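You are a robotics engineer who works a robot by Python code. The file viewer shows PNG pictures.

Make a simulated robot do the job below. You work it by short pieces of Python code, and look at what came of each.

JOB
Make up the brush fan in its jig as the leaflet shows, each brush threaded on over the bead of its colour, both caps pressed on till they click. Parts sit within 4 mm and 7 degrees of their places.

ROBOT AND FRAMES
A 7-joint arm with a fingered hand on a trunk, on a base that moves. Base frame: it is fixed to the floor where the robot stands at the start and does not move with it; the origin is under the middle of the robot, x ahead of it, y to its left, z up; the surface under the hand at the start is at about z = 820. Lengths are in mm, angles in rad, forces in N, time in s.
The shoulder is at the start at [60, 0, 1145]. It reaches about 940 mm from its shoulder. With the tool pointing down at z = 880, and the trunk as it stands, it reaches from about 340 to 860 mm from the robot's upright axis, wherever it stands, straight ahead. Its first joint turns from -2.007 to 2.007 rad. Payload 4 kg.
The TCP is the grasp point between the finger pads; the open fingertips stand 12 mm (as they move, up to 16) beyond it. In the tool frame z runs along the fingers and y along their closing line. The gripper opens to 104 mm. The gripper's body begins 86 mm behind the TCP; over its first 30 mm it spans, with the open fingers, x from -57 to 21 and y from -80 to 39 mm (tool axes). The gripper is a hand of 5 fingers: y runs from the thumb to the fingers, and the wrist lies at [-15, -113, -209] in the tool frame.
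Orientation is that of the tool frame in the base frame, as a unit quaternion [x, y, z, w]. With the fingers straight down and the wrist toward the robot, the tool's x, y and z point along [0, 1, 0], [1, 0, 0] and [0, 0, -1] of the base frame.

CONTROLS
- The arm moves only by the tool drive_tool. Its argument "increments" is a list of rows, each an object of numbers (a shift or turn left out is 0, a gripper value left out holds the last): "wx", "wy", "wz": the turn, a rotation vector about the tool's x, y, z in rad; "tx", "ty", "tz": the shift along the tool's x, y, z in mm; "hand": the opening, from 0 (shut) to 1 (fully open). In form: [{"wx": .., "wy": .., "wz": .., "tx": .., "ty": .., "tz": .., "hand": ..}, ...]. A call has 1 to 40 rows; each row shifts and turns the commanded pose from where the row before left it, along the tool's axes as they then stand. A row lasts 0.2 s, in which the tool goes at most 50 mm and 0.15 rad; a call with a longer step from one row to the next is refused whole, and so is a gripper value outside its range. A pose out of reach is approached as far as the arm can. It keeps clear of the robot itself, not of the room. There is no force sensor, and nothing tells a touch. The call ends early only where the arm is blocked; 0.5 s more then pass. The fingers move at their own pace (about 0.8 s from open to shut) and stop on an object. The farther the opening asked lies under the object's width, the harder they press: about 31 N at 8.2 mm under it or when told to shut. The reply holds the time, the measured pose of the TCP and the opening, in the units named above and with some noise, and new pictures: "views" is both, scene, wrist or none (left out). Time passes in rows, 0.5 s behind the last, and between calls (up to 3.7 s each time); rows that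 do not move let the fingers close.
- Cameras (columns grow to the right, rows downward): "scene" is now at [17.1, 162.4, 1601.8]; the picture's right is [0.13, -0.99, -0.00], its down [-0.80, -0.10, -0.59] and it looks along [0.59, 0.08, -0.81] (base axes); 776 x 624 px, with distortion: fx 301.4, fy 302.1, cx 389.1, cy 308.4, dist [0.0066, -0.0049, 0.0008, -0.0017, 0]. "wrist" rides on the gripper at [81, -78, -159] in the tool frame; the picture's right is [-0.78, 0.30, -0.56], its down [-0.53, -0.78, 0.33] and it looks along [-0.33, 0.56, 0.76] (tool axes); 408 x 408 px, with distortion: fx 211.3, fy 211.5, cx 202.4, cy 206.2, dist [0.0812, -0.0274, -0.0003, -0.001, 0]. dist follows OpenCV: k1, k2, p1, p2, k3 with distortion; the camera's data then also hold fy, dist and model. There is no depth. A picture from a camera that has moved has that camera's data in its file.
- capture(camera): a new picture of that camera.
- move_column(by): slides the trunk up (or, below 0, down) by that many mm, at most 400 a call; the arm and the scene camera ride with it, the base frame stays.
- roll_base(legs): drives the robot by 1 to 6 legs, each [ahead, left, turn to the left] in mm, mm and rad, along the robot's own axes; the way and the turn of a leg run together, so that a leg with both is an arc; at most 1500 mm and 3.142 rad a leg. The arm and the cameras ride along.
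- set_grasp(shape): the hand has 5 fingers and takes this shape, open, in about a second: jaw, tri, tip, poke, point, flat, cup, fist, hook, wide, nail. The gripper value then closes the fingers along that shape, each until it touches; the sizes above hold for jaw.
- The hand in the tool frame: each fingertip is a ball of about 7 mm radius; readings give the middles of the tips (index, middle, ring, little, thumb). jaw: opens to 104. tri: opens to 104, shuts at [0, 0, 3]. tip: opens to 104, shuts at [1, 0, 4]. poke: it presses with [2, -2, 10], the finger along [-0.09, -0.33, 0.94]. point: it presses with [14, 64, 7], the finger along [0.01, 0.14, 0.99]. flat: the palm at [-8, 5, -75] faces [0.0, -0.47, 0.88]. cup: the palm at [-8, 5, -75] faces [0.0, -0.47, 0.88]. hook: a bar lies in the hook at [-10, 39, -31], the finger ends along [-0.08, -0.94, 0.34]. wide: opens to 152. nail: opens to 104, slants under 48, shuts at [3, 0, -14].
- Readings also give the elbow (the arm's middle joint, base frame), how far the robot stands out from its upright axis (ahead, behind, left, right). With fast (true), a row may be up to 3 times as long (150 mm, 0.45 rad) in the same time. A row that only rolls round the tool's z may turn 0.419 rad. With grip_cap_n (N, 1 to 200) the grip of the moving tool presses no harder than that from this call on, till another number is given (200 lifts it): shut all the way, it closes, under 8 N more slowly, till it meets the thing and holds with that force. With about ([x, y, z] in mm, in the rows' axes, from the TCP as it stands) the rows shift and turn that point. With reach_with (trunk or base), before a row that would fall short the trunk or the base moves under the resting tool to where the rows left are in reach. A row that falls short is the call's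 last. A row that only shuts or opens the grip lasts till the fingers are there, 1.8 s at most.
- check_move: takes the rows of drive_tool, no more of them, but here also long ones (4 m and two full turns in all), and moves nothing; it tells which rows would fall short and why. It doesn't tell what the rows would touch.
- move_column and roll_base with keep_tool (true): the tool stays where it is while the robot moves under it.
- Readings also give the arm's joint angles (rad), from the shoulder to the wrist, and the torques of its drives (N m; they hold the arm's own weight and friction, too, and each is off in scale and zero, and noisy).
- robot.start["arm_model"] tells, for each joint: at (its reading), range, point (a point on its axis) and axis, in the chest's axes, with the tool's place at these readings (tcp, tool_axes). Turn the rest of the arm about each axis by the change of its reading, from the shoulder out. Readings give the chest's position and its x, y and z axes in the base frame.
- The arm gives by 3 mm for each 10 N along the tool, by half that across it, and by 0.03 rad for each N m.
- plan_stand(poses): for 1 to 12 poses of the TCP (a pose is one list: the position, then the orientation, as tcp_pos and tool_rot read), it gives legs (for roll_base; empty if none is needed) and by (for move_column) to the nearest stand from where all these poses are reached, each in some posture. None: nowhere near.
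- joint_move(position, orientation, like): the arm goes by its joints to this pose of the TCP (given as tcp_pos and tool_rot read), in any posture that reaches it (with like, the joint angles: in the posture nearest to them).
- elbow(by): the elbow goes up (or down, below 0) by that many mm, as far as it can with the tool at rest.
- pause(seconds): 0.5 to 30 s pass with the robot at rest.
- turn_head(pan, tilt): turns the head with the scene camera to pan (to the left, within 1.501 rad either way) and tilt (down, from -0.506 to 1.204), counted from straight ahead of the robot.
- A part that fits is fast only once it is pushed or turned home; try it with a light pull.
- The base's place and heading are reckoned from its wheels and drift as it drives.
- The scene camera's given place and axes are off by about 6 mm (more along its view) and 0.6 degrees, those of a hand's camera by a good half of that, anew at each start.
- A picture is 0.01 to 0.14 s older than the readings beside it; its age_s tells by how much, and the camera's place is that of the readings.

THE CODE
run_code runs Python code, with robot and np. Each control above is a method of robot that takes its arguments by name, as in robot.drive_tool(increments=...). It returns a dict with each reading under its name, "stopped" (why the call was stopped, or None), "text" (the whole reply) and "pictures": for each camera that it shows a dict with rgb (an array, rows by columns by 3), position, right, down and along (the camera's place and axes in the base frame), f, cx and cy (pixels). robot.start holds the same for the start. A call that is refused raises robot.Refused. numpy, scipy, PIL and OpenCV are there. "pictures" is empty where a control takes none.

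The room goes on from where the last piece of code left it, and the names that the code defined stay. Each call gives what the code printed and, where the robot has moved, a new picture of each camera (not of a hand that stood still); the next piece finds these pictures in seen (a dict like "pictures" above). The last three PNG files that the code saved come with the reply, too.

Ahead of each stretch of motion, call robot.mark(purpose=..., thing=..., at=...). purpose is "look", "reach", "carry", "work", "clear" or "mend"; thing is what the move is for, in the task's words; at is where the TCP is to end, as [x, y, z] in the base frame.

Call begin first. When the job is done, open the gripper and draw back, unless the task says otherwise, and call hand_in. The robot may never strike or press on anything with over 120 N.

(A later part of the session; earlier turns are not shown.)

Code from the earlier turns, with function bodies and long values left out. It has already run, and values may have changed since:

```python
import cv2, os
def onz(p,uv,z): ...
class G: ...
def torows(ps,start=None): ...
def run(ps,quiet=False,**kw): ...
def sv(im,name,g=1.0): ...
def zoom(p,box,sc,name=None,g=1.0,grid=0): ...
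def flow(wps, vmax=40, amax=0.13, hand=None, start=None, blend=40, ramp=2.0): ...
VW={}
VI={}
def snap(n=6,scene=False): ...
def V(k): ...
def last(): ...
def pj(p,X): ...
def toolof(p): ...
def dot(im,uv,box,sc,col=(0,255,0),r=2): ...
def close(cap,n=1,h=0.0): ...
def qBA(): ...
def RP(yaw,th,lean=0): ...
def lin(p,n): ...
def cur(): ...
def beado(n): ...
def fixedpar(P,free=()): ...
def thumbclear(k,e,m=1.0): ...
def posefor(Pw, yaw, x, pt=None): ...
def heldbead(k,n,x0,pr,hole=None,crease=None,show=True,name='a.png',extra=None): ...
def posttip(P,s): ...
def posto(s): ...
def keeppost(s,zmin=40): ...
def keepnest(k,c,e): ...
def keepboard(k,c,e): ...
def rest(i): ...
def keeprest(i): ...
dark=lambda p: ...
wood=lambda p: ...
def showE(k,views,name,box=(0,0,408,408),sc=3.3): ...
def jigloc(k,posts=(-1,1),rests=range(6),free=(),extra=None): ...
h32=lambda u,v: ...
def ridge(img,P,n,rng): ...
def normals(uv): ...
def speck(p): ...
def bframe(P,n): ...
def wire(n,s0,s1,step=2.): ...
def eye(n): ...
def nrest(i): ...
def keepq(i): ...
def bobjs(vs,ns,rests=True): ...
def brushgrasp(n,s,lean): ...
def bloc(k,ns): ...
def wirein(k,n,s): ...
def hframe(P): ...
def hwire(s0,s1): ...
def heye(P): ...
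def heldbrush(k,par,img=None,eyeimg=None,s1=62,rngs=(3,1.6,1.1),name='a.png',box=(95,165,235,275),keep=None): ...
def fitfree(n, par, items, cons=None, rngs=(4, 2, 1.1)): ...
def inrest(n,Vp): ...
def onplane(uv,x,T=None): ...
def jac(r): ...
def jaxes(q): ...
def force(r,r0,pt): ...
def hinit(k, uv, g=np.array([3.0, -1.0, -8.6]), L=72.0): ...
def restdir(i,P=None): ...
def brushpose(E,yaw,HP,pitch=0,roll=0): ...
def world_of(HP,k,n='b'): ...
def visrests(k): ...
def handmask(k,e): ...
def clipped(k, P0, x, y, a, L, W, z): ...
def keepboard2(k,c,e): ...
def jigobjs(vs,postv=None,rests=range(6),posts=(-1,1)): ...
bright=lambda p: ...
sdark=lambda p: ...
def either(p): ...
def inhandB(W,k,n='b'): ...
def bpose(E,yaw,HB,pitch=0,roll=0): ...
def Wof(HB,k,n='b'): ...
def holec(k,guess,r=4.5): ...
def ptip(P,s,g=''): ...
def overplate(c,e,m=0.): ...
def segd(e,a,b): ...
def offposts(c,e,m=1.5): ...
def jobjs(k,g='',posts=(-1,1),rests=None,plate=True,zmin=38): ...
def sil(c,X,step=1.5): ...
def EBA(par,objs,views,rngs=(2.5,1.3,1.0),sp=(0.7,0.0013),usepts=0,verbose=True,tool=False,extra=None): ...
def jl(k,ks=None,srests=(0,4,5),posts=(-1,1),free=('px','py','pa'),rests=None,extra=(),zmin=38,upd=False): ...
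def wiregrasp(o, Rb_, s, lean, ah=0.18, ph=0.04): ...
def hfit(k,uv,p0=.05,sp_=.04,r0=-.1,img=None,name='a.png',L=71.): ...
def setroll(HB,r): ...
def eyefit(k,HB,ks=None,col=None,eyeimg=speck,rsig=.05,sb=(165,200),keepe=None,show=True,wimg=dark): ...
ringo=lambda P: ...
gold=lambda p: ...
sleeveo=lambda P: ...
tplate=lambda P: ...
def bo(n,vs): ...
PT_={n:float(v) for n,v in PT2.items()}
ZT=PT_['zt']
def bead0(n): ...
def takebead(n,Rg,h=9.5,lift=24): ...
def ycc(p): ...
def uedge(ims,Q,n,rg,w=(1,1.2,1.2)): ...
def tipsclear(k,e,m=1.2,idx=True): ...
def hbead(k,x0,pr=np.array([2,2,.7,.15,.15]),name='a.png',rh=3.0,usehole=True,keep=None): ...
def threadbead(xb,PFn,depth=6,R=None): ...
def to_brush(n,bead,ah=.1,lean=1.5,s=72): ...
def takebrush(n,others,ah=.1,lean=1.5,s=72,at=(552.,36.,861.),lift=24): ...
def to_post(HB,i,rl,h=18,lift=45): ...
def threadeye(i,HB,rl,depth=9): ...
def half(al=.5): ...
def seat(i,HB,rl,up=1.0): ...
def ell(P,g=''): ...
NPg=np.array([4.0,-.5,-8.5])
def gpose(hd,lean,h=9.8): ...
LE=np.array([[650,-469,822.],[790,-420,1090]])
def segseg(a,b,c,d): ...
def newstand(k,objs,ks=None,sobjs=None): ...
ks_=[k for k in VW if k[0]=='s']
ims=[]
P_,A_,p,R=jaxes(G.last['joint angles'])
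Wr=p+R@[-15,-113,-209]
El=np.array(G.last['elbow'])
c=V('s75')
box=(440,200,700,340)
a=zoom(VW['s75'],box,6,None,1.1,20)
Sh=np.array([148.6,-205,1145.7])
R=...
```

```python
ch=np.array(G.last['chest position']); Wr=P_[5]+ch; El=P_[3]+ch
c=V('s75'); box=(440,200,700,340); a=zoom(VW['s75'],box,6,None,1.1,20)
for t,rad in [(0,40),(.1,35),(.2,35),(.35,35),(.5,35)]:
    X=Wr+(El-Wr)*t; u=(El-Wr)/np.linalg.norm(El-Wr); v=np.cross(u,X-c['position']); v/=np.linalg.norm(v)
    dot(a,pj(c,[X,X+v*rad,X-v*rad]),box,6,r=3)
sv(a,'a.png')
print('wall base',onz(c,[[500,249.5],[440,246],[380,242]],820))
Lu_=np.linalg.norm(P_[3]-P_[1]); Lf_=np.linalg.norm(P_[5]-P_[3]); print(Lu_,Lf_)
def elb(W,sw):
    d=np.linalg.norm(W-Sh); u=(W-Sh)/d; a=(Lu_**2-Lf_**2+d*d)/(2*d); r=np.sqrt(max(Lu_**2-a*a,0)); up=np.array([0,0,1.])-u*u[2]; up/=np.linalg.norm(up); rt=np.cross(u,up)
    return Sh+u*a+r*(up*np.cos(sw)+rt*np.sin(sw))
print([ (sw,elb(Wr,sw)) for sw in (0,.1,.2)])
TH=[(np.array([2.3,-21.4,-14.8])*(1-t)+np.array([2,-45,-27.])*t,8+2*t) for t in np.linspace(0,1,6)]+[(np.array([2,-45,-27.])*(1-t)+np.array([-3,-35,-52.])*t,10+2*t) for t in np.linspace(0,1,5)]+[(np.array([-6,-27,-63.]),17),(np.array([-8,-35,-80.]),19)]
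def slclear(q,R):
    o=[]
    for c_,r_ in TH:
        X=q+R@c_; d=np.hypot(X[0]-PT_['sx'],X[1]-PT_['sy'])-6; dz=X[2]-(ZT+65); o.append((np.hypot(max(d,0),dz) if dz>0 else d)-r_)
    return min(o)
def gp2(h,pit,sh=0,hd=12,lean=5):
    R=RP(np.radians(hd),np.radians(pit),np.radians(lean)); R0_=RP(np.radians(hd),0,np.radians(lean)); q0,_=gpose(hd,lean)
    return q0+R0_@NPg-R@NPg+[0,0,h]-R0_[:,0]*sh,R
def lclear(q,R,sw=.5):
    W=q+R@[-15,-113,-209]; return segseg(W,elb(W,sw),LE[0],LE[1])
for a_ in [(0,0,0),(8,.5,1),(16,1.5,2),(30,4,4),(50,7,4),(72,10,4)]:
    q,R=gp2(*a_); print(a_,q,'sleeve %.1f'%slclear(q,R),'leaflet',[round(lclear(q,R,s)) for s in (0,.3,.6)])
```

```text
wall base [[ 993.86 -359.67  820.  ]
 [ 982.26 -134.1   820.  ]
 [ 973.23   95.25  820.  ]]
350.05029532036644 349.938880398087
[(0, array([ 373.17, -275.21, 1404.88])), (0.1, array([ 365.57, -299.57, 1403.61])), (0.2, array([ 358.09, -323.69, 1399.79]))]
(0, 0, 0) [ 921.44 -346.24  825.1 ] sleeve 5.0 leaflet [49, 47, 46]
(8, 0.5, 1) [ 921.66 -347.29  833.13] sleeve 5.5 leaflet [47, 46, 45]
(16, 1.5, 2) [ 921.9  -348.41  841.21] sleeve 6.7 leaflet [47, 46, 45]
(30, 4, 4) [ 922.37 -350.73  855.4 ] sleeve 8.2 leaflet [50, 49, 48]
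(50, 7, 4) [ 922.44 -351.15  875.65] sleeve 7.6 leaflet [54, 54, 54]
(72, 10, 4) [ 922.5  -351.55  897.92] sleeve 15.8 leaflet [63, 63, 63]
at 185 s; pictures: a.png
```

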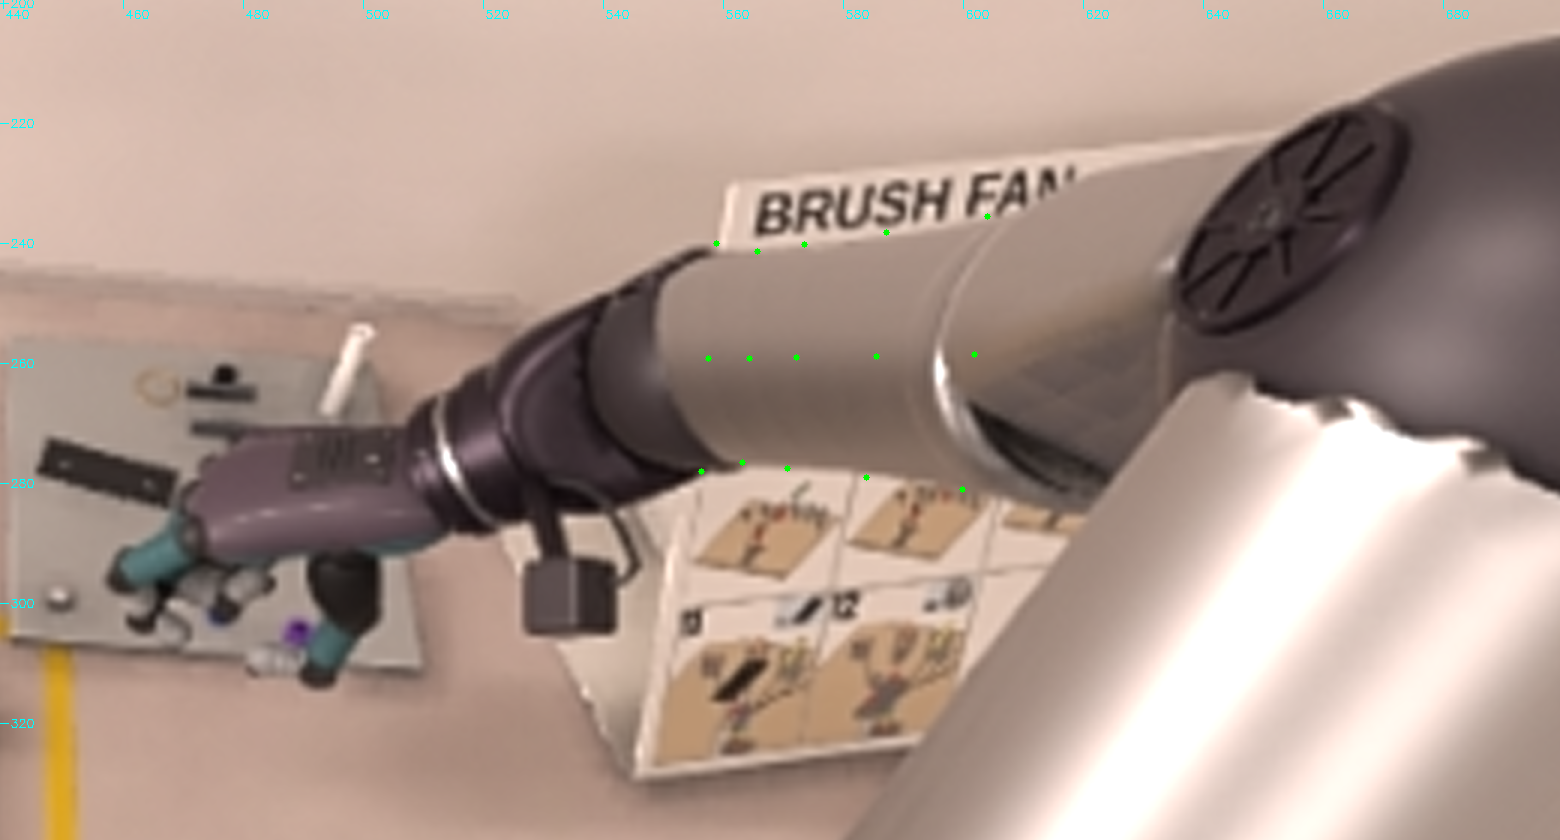

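```python
cur()
q,R=gp2(72,11,4)
ps=flow([(np.array([740,-235,950.]),RP(np.radians(22),.15,.06)),(q+[-25,15,28],RP(np.radians(12),.22,.087)),(q,R)],vmax=40,blend=30,ramp=3)
print([ (round(lclear(p,R_,.5)),round(slclear(p,R_))) for p,R_,h in ps])
t=robot.check_move(increments=torows(ps+[gp2(30,4,4)+(.24,),gp2(0,0,0)+(.24,)]))['text']; print(t[:300])
if t.startswith('every') and min(lclear(p,R_,.5) for p,R_,h in ps)>58:
    robot.mark(purpose='reach',thing='green bead',at=[921.4,-346.2,825.1])
    run(ps); snap(n=6,scene=True); k=last(); print(G.last['elbow'])
    sv(zoom(VW[k],(0,0,408,408),3,None,1.5,20),'a.png'); sv(zoom(VW['s'+k[1:]],(430,190,630,340),7,None,1.1,20),'b.png')
```

```text
[(208, 293), (210, 288), (213, 279), (217, 268), (221, 254), (225, 240), (229, 226), (233, 212), (235, 198), (222, 173), (193, 138), (163, 102), (133, 70), (106, 42), (83, 25), (70, 17), (66, 16)]
every row is in reach
fingertips at the last pose, as now bent (base frame): [[942.0, -338.0, 840.0], [919.0, -354.0, 871.0], [917.0, -371.0, 880.0], [918.0, -382.0, 886.0], [902.0, -347.0, 838.0]]
t 188.5 stop None tcp [924.9, -350.4, 898.3] gap 24.8 q [0.12, 1.319, -0.319, 0.682, 0.815, 0.489, -0.955] tq [0.31, -37.09, -0.7, -6.69, 0.39, -0.79, -0.03]
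   meas-cmd [2.38 1.28 0.29] rot [-3.76 -2.66  2.68] mrad; chest [90.6, -205.1, 1144.5]
view w76
[481.7, -243.2, 1234.7]
at 188 s; pictures: scene, wrist, a.png, b.png
```

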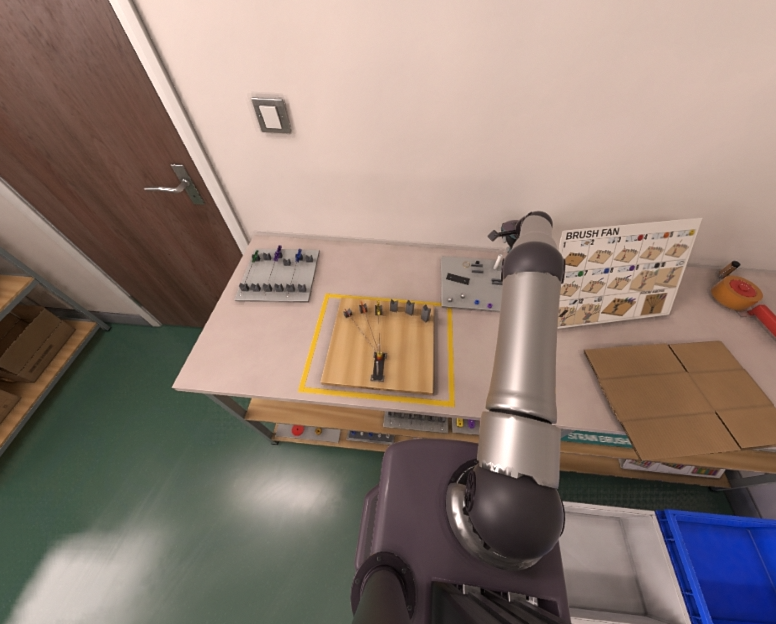

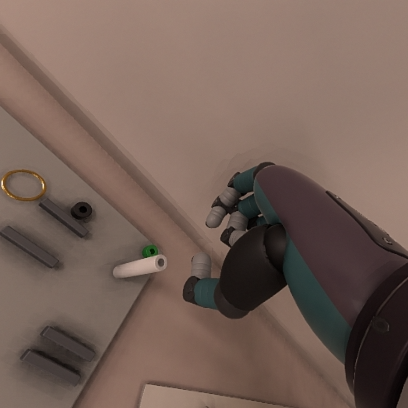

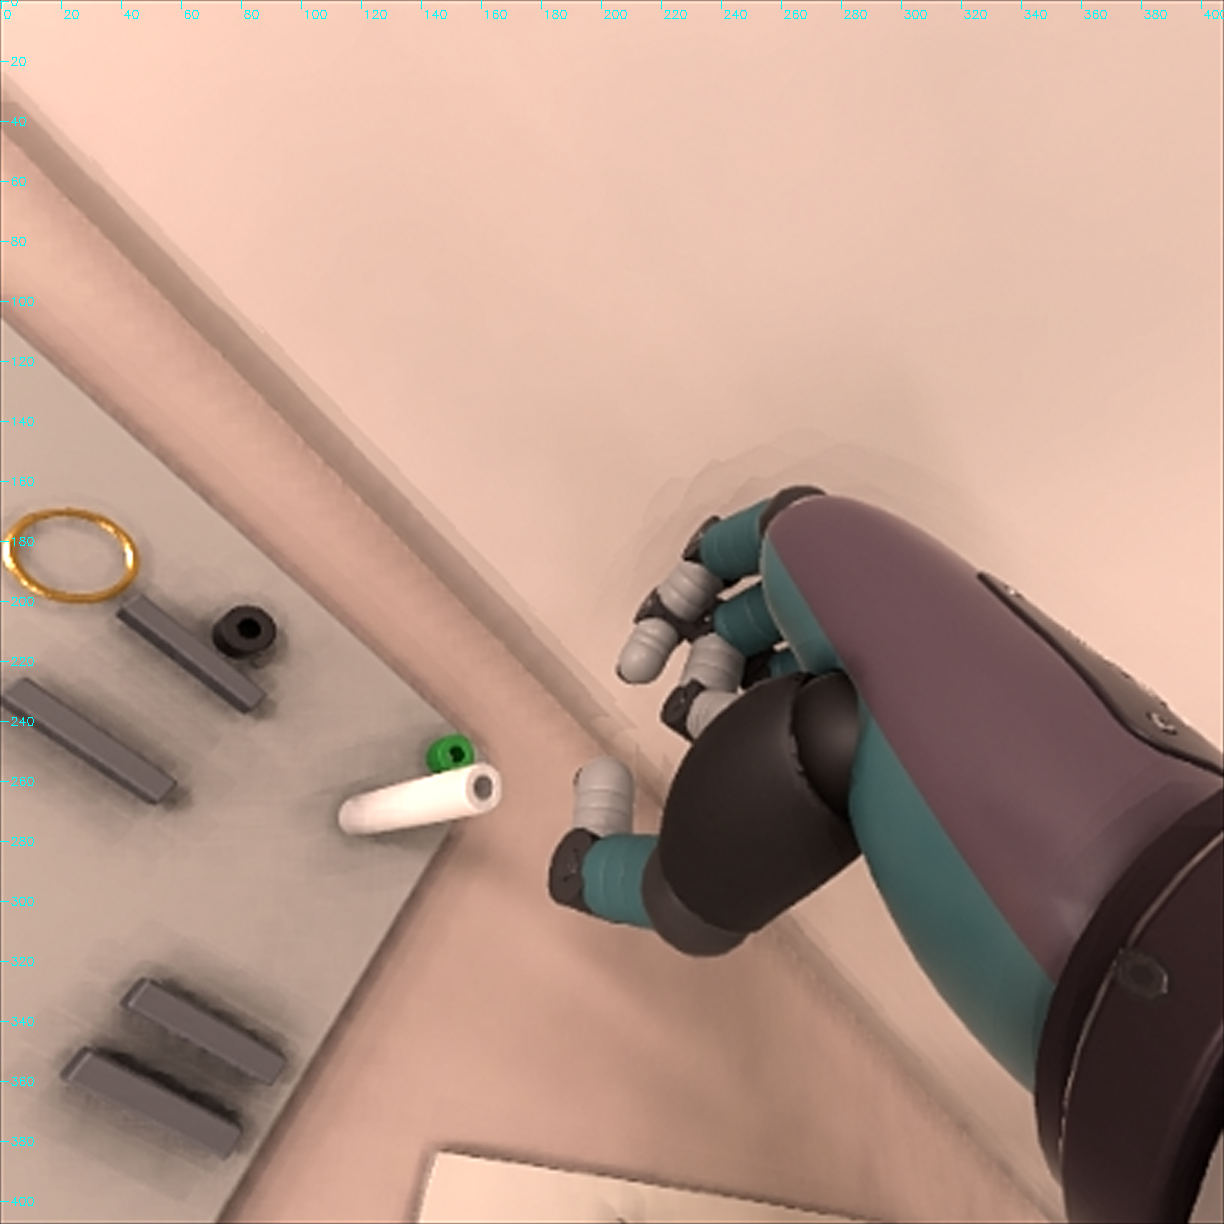

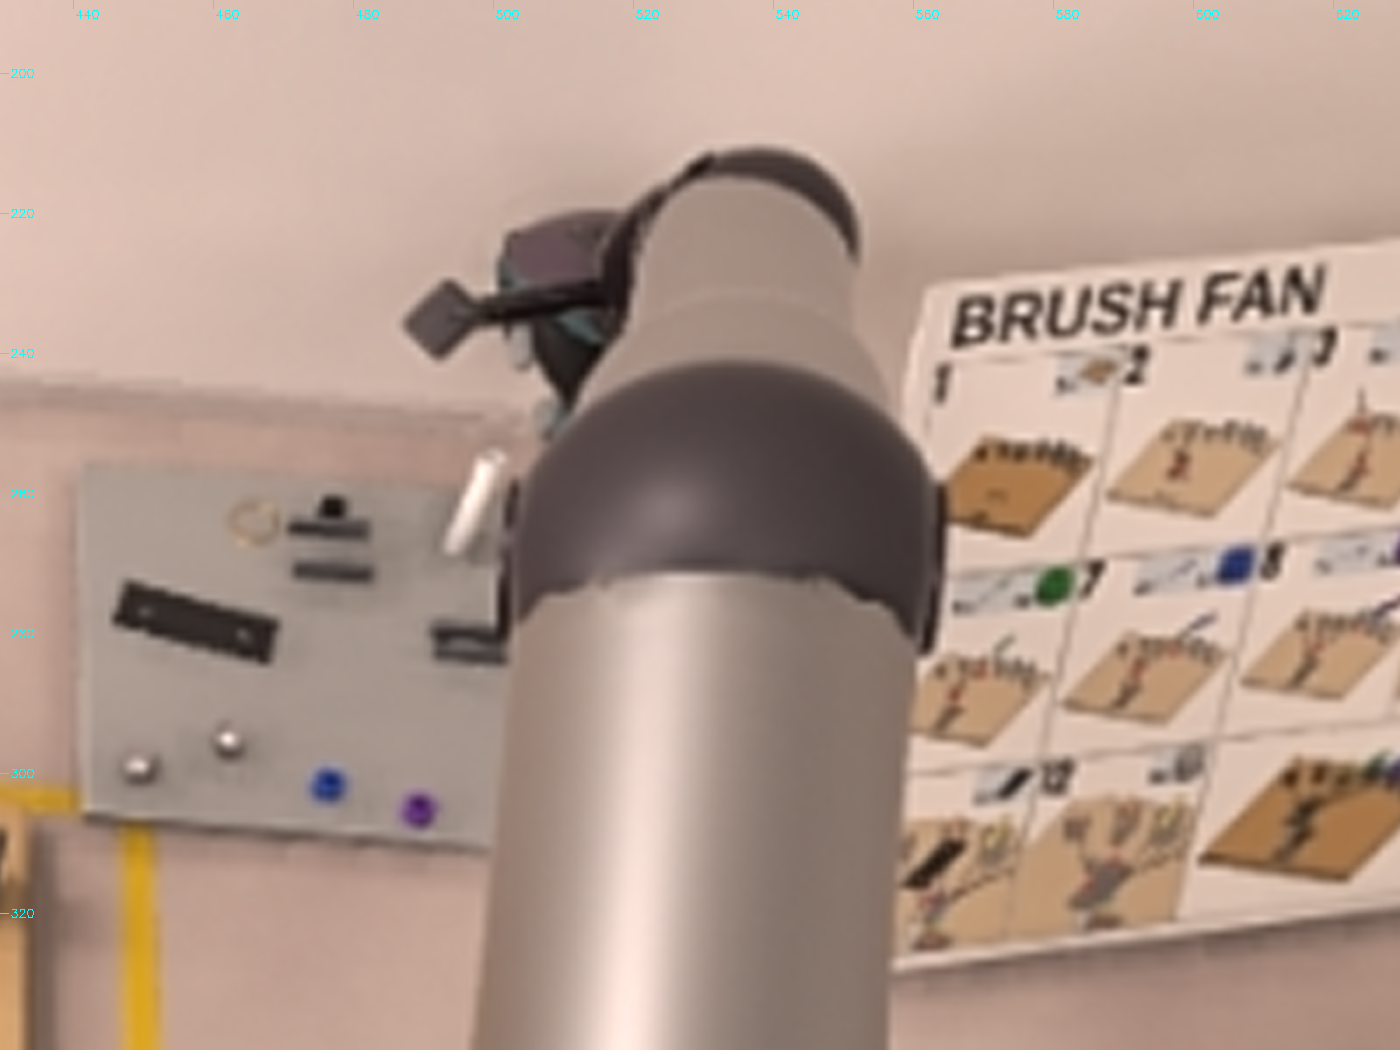

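```python
k='w76'
def offsleeve(k,c,e,m=2):
    h=cv2.convexHull(pj(c,sleeveo(PT_)).astype(np.float32)); return np.array([cv2.pointPolygonTest(h,(float(a),float(b)),True)<-m for a,b in e])
def pobjs(k,ns=('green','black'),ring=True,sleeve=True):
    o=[(beado(n),(dark if n=='black' else (lambda p,n=n:lin(p,n))),[k],offsleeve if sleeve else None) for n in ns]
    if ring: o.append((ringo,gold,[k],None,'r',.35))
    if sleeve: o.append((sleeveo,bright,[k],None))
    return o
par=fixedpar(PT_)
for n,s in dict(greenx=1.5,greeny=1.5,sx=1,sy=1,sH=1.5,sR=.3,blackx=.7,blacky=.7,gx=.7,gy=.7).items(): par[n]=(PT_[n],s)
P=EBA(par,pobjs(k),[k],rngs=(4,2,1.2),sp=(1.5,.002))
showE(k,[k],'a.png',box=(0,150,200,310),sc=8)
print('tray corner',onz(V(k),[[160,250],[0,108],[75,405]],ZT), 'cmd',G.cp)
```

```text
{'greenx': 919.426, 'greeny': -341.819, 'blackx': 903.658, 'blacky': -268.338, 'gx': 891.379, 'gy': -229.564, 'sx': 886.943, 'sy': -329.807, 'sR': 5.866, 'sH': 63.363} rms 0.49431908376332345
w76 dv [0.66 1.52 0.13 0.12 0.02 0.13] [ 923.49 -351.75  896.5 ]
tray corner [[ 931.56 -352.42  828.98]
 [ 923.84 -175.6   828.98]
 [ 804.67 -363.17  828.98]] cmd [ 922.52 -351.68  898.01]
at 188 s; pictures: a.png
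```

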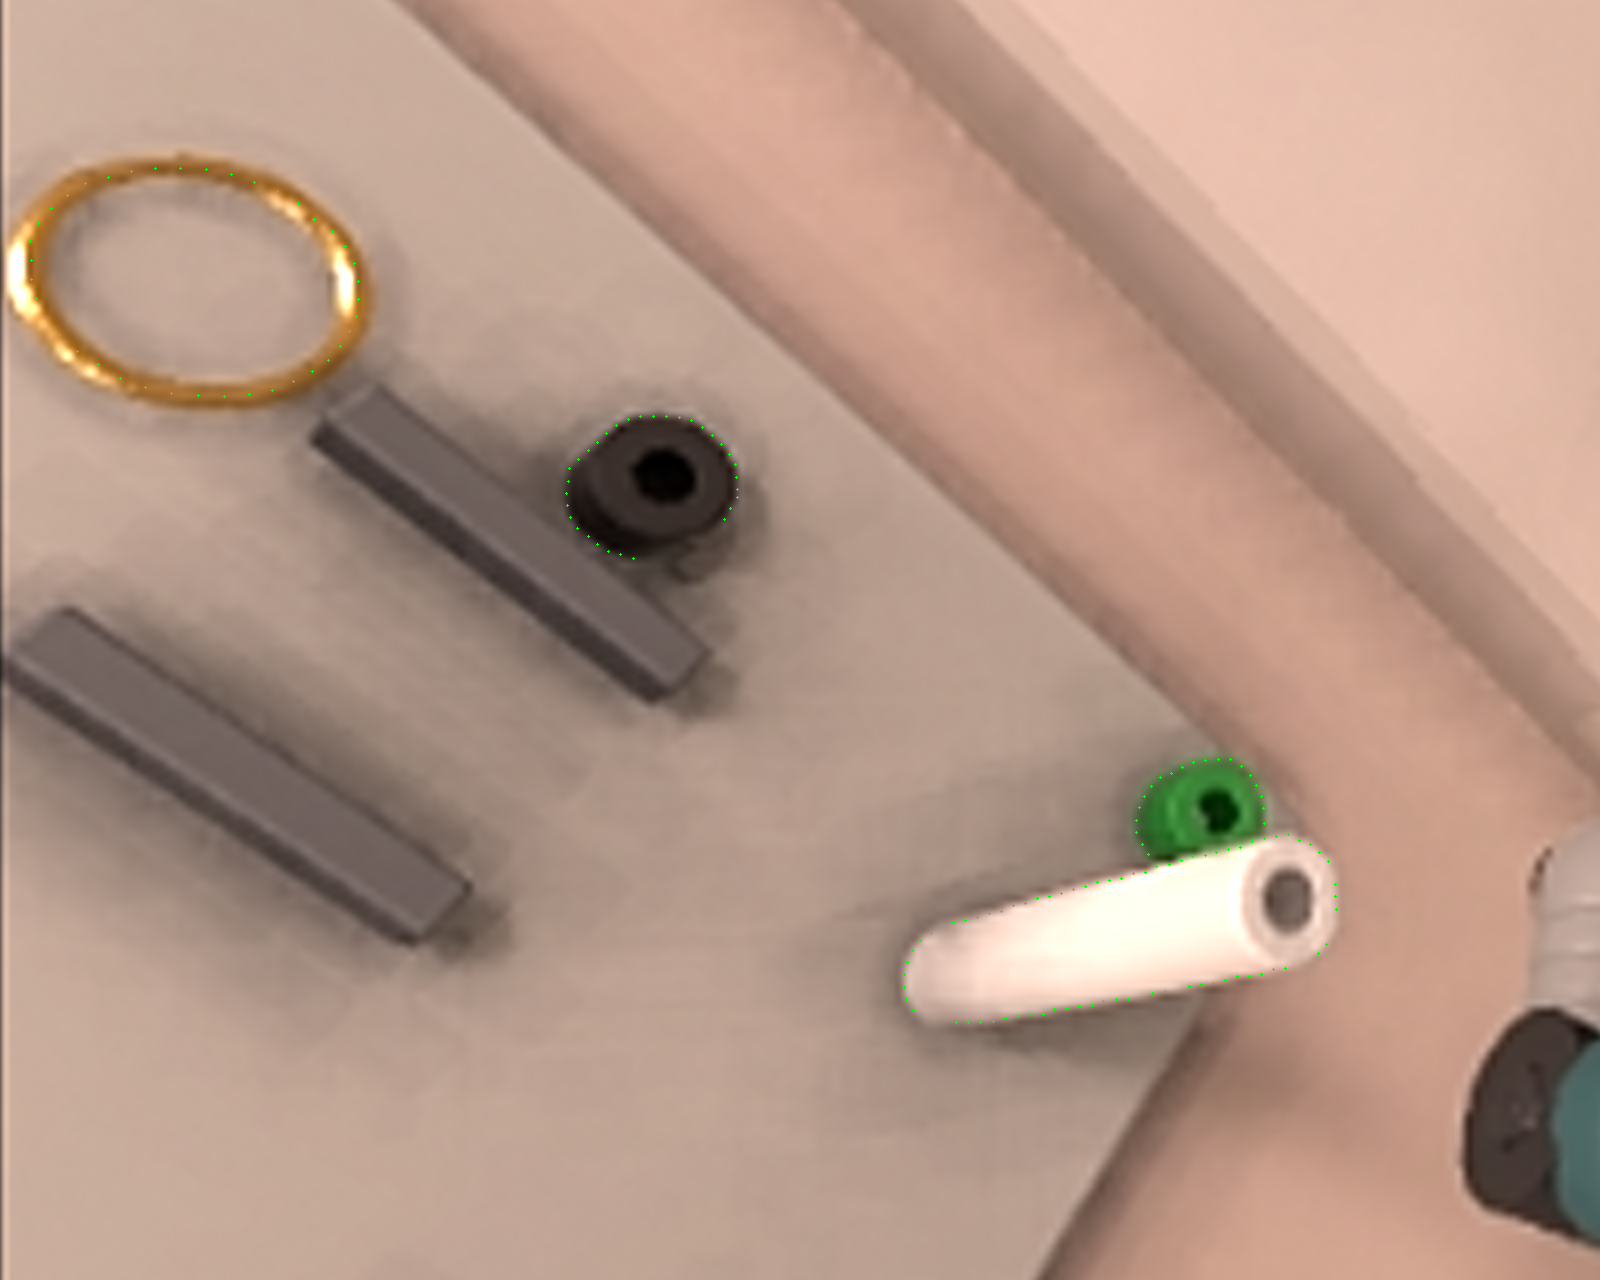

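```python
PT_.update({n:P[n] for n in ['greenx','greeny','blackx','blacky','gx','gy','sx','sy','sH','sR']})
half(.5); r0=G.last
ps=flow([gp2(50,7,4),gp2(30,4,3.5),gp2(15,1.5,1.5)],vmax=12,blend=10,ramp=2)
print([ (round(lclear(p,R_,.3)),round(slclear(p,R_),1)) for p,R_,h in ps])
run(ps); print(force(G.last,r0,(3,0,-6)))
snap(n=6,scene=True); k=last(); print(G.last['elbow'])
P=EBA(fixedpar(PT_),pobjs(k),[k],rngs=(4,2,1.2),sp=(1.5,.002)); print('cmd',G.cp)
p,R=toolof(V(k)); print('bead in tool',R.T@(bead0('green')-p),'sleeve clear',slclear(p,R),lclear(p,R,.3))
showE(k,[k],'a.png',box=(40,120,280,320),sc=6); sv(zoom(VW['s'+k[1:]],(480,190,630,340),7,None,1.1,20),'b.png')
```

```text
[(64, np.float64(14.5)), (59, np.float64(10.1)), (55, np.float64(8.2)), (52, np.float64(8.3)), (49, np.float64(7.8)), (48, np.float64(7.1)), (47, np.float64(6.6))]
t 190.7 stop None tcp [924.2, -345.3, 840.5] gap 24.8 q [0.211, 1.484, -0.223, 0.496, 0.859, 0.592, -0.958] tq [-0.09, -38.75, -0.25, -6.55, 0.42, -0.54, 0.02]
   meas-cmd [2.38 1.86 0.29] rot [-2.79 -1.32  0.08] mrad; chest [90.6, -205.2, 1144.5]
(array([ 2.03, -0.81, -2.17]), 2.860564766665411)
view w77
[488.2, -279.3, 1175.1]
{} rms 0.5316998455791119
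w77 dv [ 0.03  0.5  -1.2   1.02 -0.09  0.68] [ 922.59 -346.84  839.76]
cmd [ 921.82 -347.16  840.21]
bead in tool [ 5.74 -2.68  6.42] sleeve clear 6.201322180354129 48.148766723508146
at 191 s; pictures: scene, wrist, a.png, b.png
```

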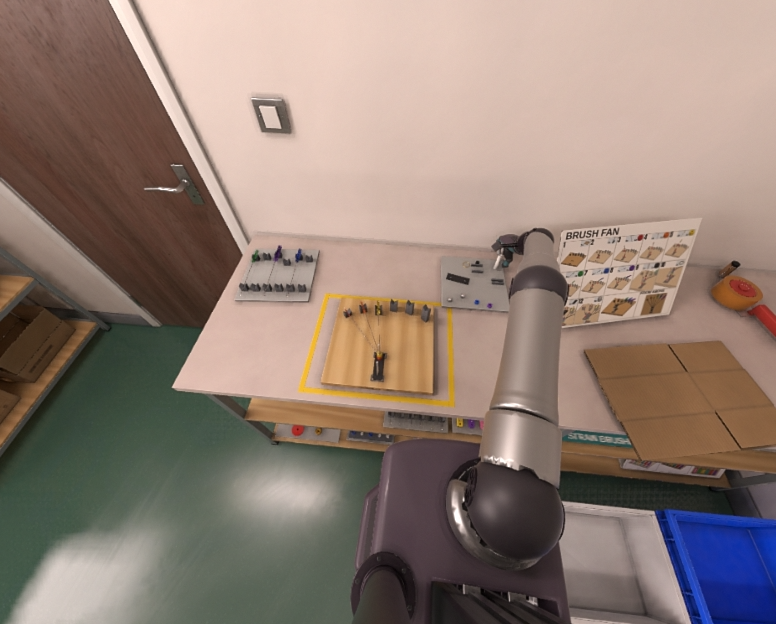

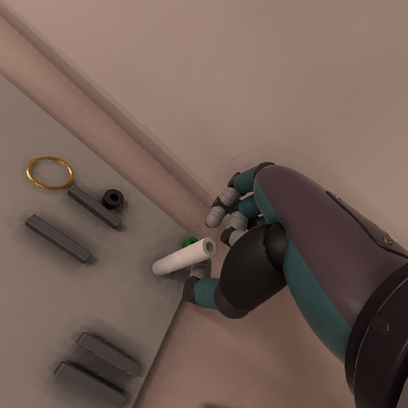

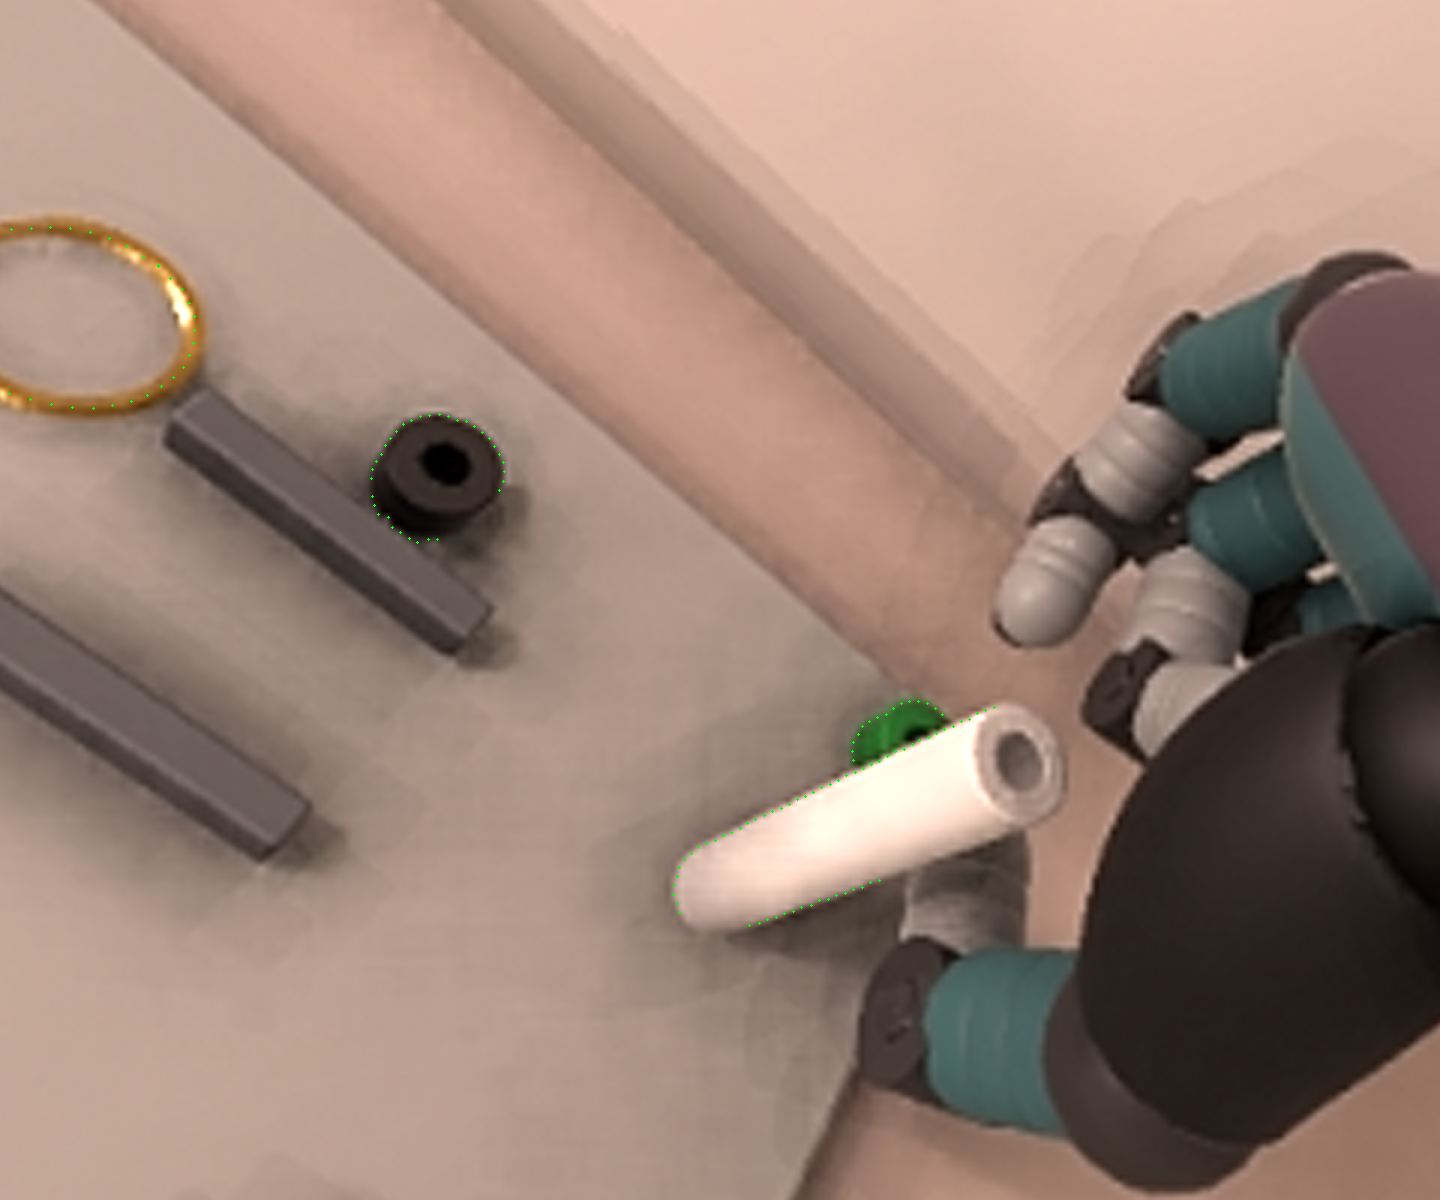

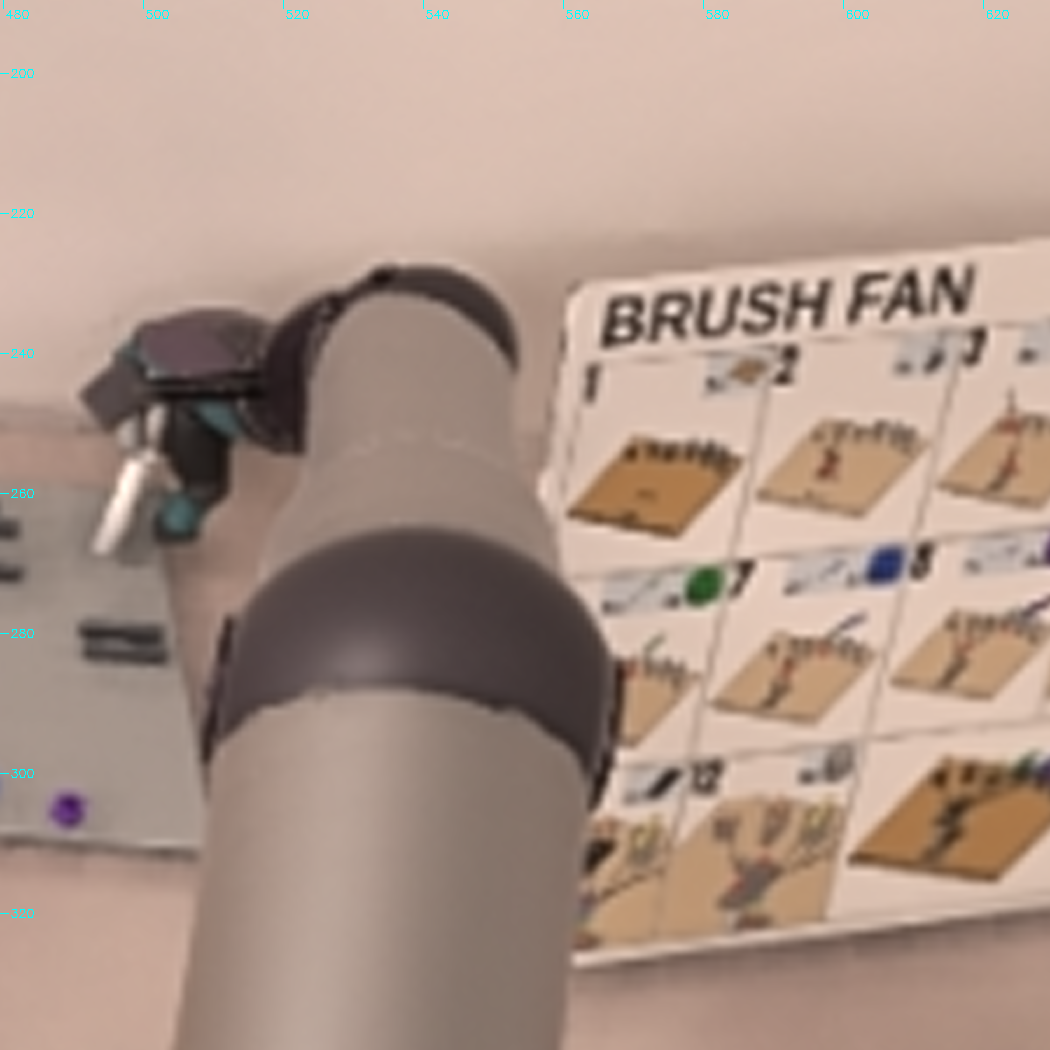

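```python
half(.85); r0=G.last
qg,Rg=gp2(-.2,0,-.3)
run(flow([(qg,Rg)],vmax=6,ramp=1.5)); print(force(G.last,r0,(3,0,-6)),G.last['fingertips'][::4])
close(4)
robot.mark(purpose='carry',thing='green bead',at=[484.,24.,905.])
run(flow([gp2(18,1.8,1.5)],vmax=7,ramp=1.5)); print(G.last['fingertips'][::4])
snap(n=6); k=last(); zoom(VW[k],(140,190,260,300),10,'b.png',1.5,10)
P=EBA(fixedpar(PT_),pobjs(k,ns=('black',)),[k],rngs=(4,2,1.2),sp=(1.5,.002)); print('cmd',G.cp)
```

```text
t 191.9 stop None tcp [923.5, -342.6, 828.0] gap 24.8 q [0.227, 1.524, -0.209, 0.449, 0.862, 0.616, -0.958] tq [0.32, -37.99, -0.25, -6.77, 0.38, -0.42, 0.08]
   meas-cmd [2.09 2.58 3.1 ] rot [ 0.94 -2.25  1.89] mrad; chest [90.7, -205.2, 1144.5]
(array([ 0.59, -0.03,  0.  ]), 2.7773955014108163) [[2.0, 19.5, -13.0], [1.8, -20.9, -15.1]]
t 193.5 stop None tcp [923.2, -342.7, 828.1] gap 7.1 q [0.227, 1.525, -0.209, 0.447, 0.862, 0.618, -0.956] tq [-0.3, -37.04, -0.03, -5.98, 0.4, -0.39, 0.01]
   meas-cmd [1.79 2.48 3.2 ] rot [ 2.2  -0.7   1.96] mrad; chest [90.5, -205.3, 1144.6]
[[4.6, 9.9, -13.6], [-7.7, -2.9, -52.8], [-25.3, -7.0, -60.5], [-37.0, -7.4, -65.9], [2.8, -14.6, -15.4]]
t 195.0 stop None tcp [922.0, -345.3, 842.7] gap 6.7 q [0.215, 1.477, -0.222, 0.494, 0.846, 0.609, -0.953] tq [-0.37, -37.48, -0.41, -6.67, 0.35, -0.43, 0.07]
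   meas-cmd [ 0.18  1.9  -0.53] rot [4.28 5.74 6.22] mrad; chest [90.6, -205.2, 1144.5]
[[4.6, 9.9, -13.6], [2.8, -14.6, -15.4]]
view w78
{} rms 0.43163562236350006
w78 dv [ 0.73  0.68 -1.04  0.75 -0.82 -0.65] [ 920.83 -348.05  843.47]
cmd [ 921.82 -347.2   843.23]
at 195 s; pictures: scene, wrist, b.png
```

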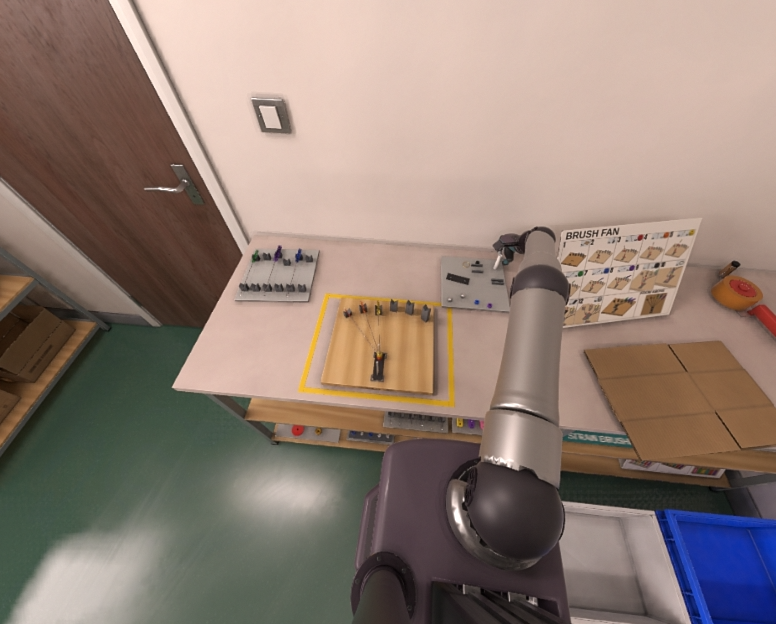

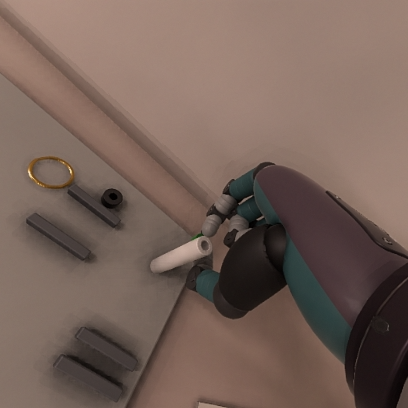

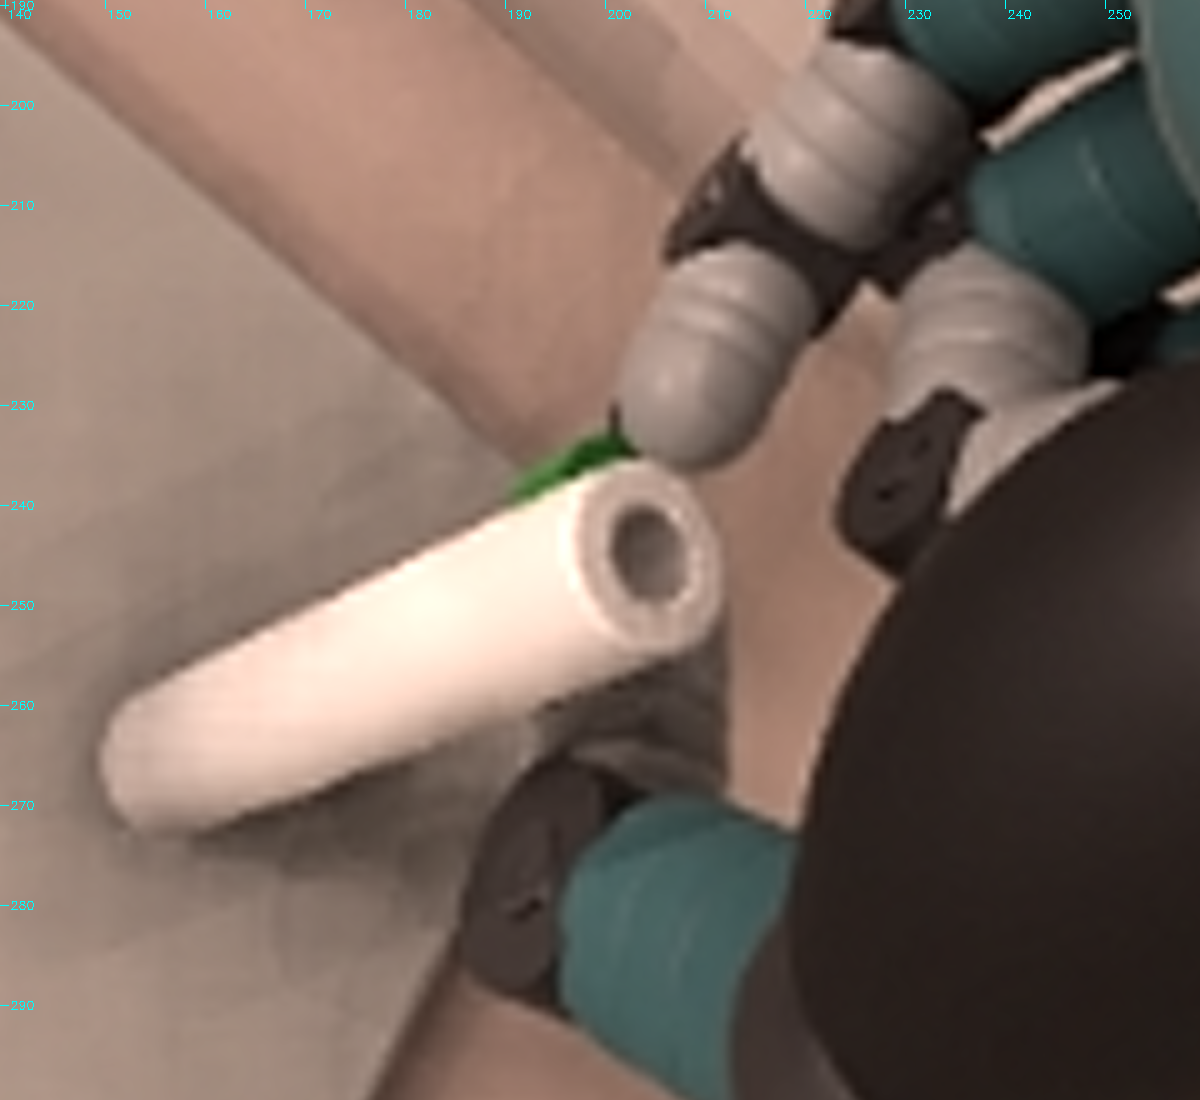

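```python
half(.4)
ps=flow([gp2(32,4,3.5),gp2(52,7.5,4),gp2(80,12,4)],vmax=13,blend=10,ramp=2)
print([ (round(lclear(p,R_,.3)),round(slclear(p,R_))) for p,R_,h in ps])
run(ps); snap(n=8); k=last(); print(G.last['fingertips'][::4])
P=EBA(fixedpar(PT_),pobjs(k,ns=('black',)),[k],rngs=(4,2,1.2),sp=(1.5,.002)); print('cmd',G.cp)
xb=hbead(k,[5.3,-2.3,-6.4,0,.03]); zoom(VW[k],(140,190,260,300),10,'b.png',1.5,10)
```

```text
[(47, 7), (49, 8), (53, 8), (57, 8), (63, 13), (69, 20), (71, 22)]
t 196.7 stop None tcp [924.8, -349.2, 907.1] gap 6.7 q [0.106, 1.297, -0.337, 0.698, 0.81, 0.492, -0.942] tq [-0.45, -37.93, -1.19, -6.17, 0.2, -0.68, 0.1]
   meas-cmd [2.24 1.85 0.99] rot [1.56 2.72 4.87] mrad; chest [90.4, -204.5, 1144.0]
view w79
[[4.6, 9.9, -13.6], [2.8, -14.6, -15.4]]
{} rms 0.42536293853665097
w79 dv [ 0.7   0.58 -1.02  0.79 -0.06 -0.48] [ 923.09 -350.17  905.75]
cmd [ 922.56 -351.05  906.11]
w79 bead in hand [ 4.38 -2.45 -6.44] pitch,lean deg [-2.51  7.2 ] sd [0.32 0.37 0.64 1.65 2.44]
at 197 s; pictures: scene, wrist, a.png, b.png
```

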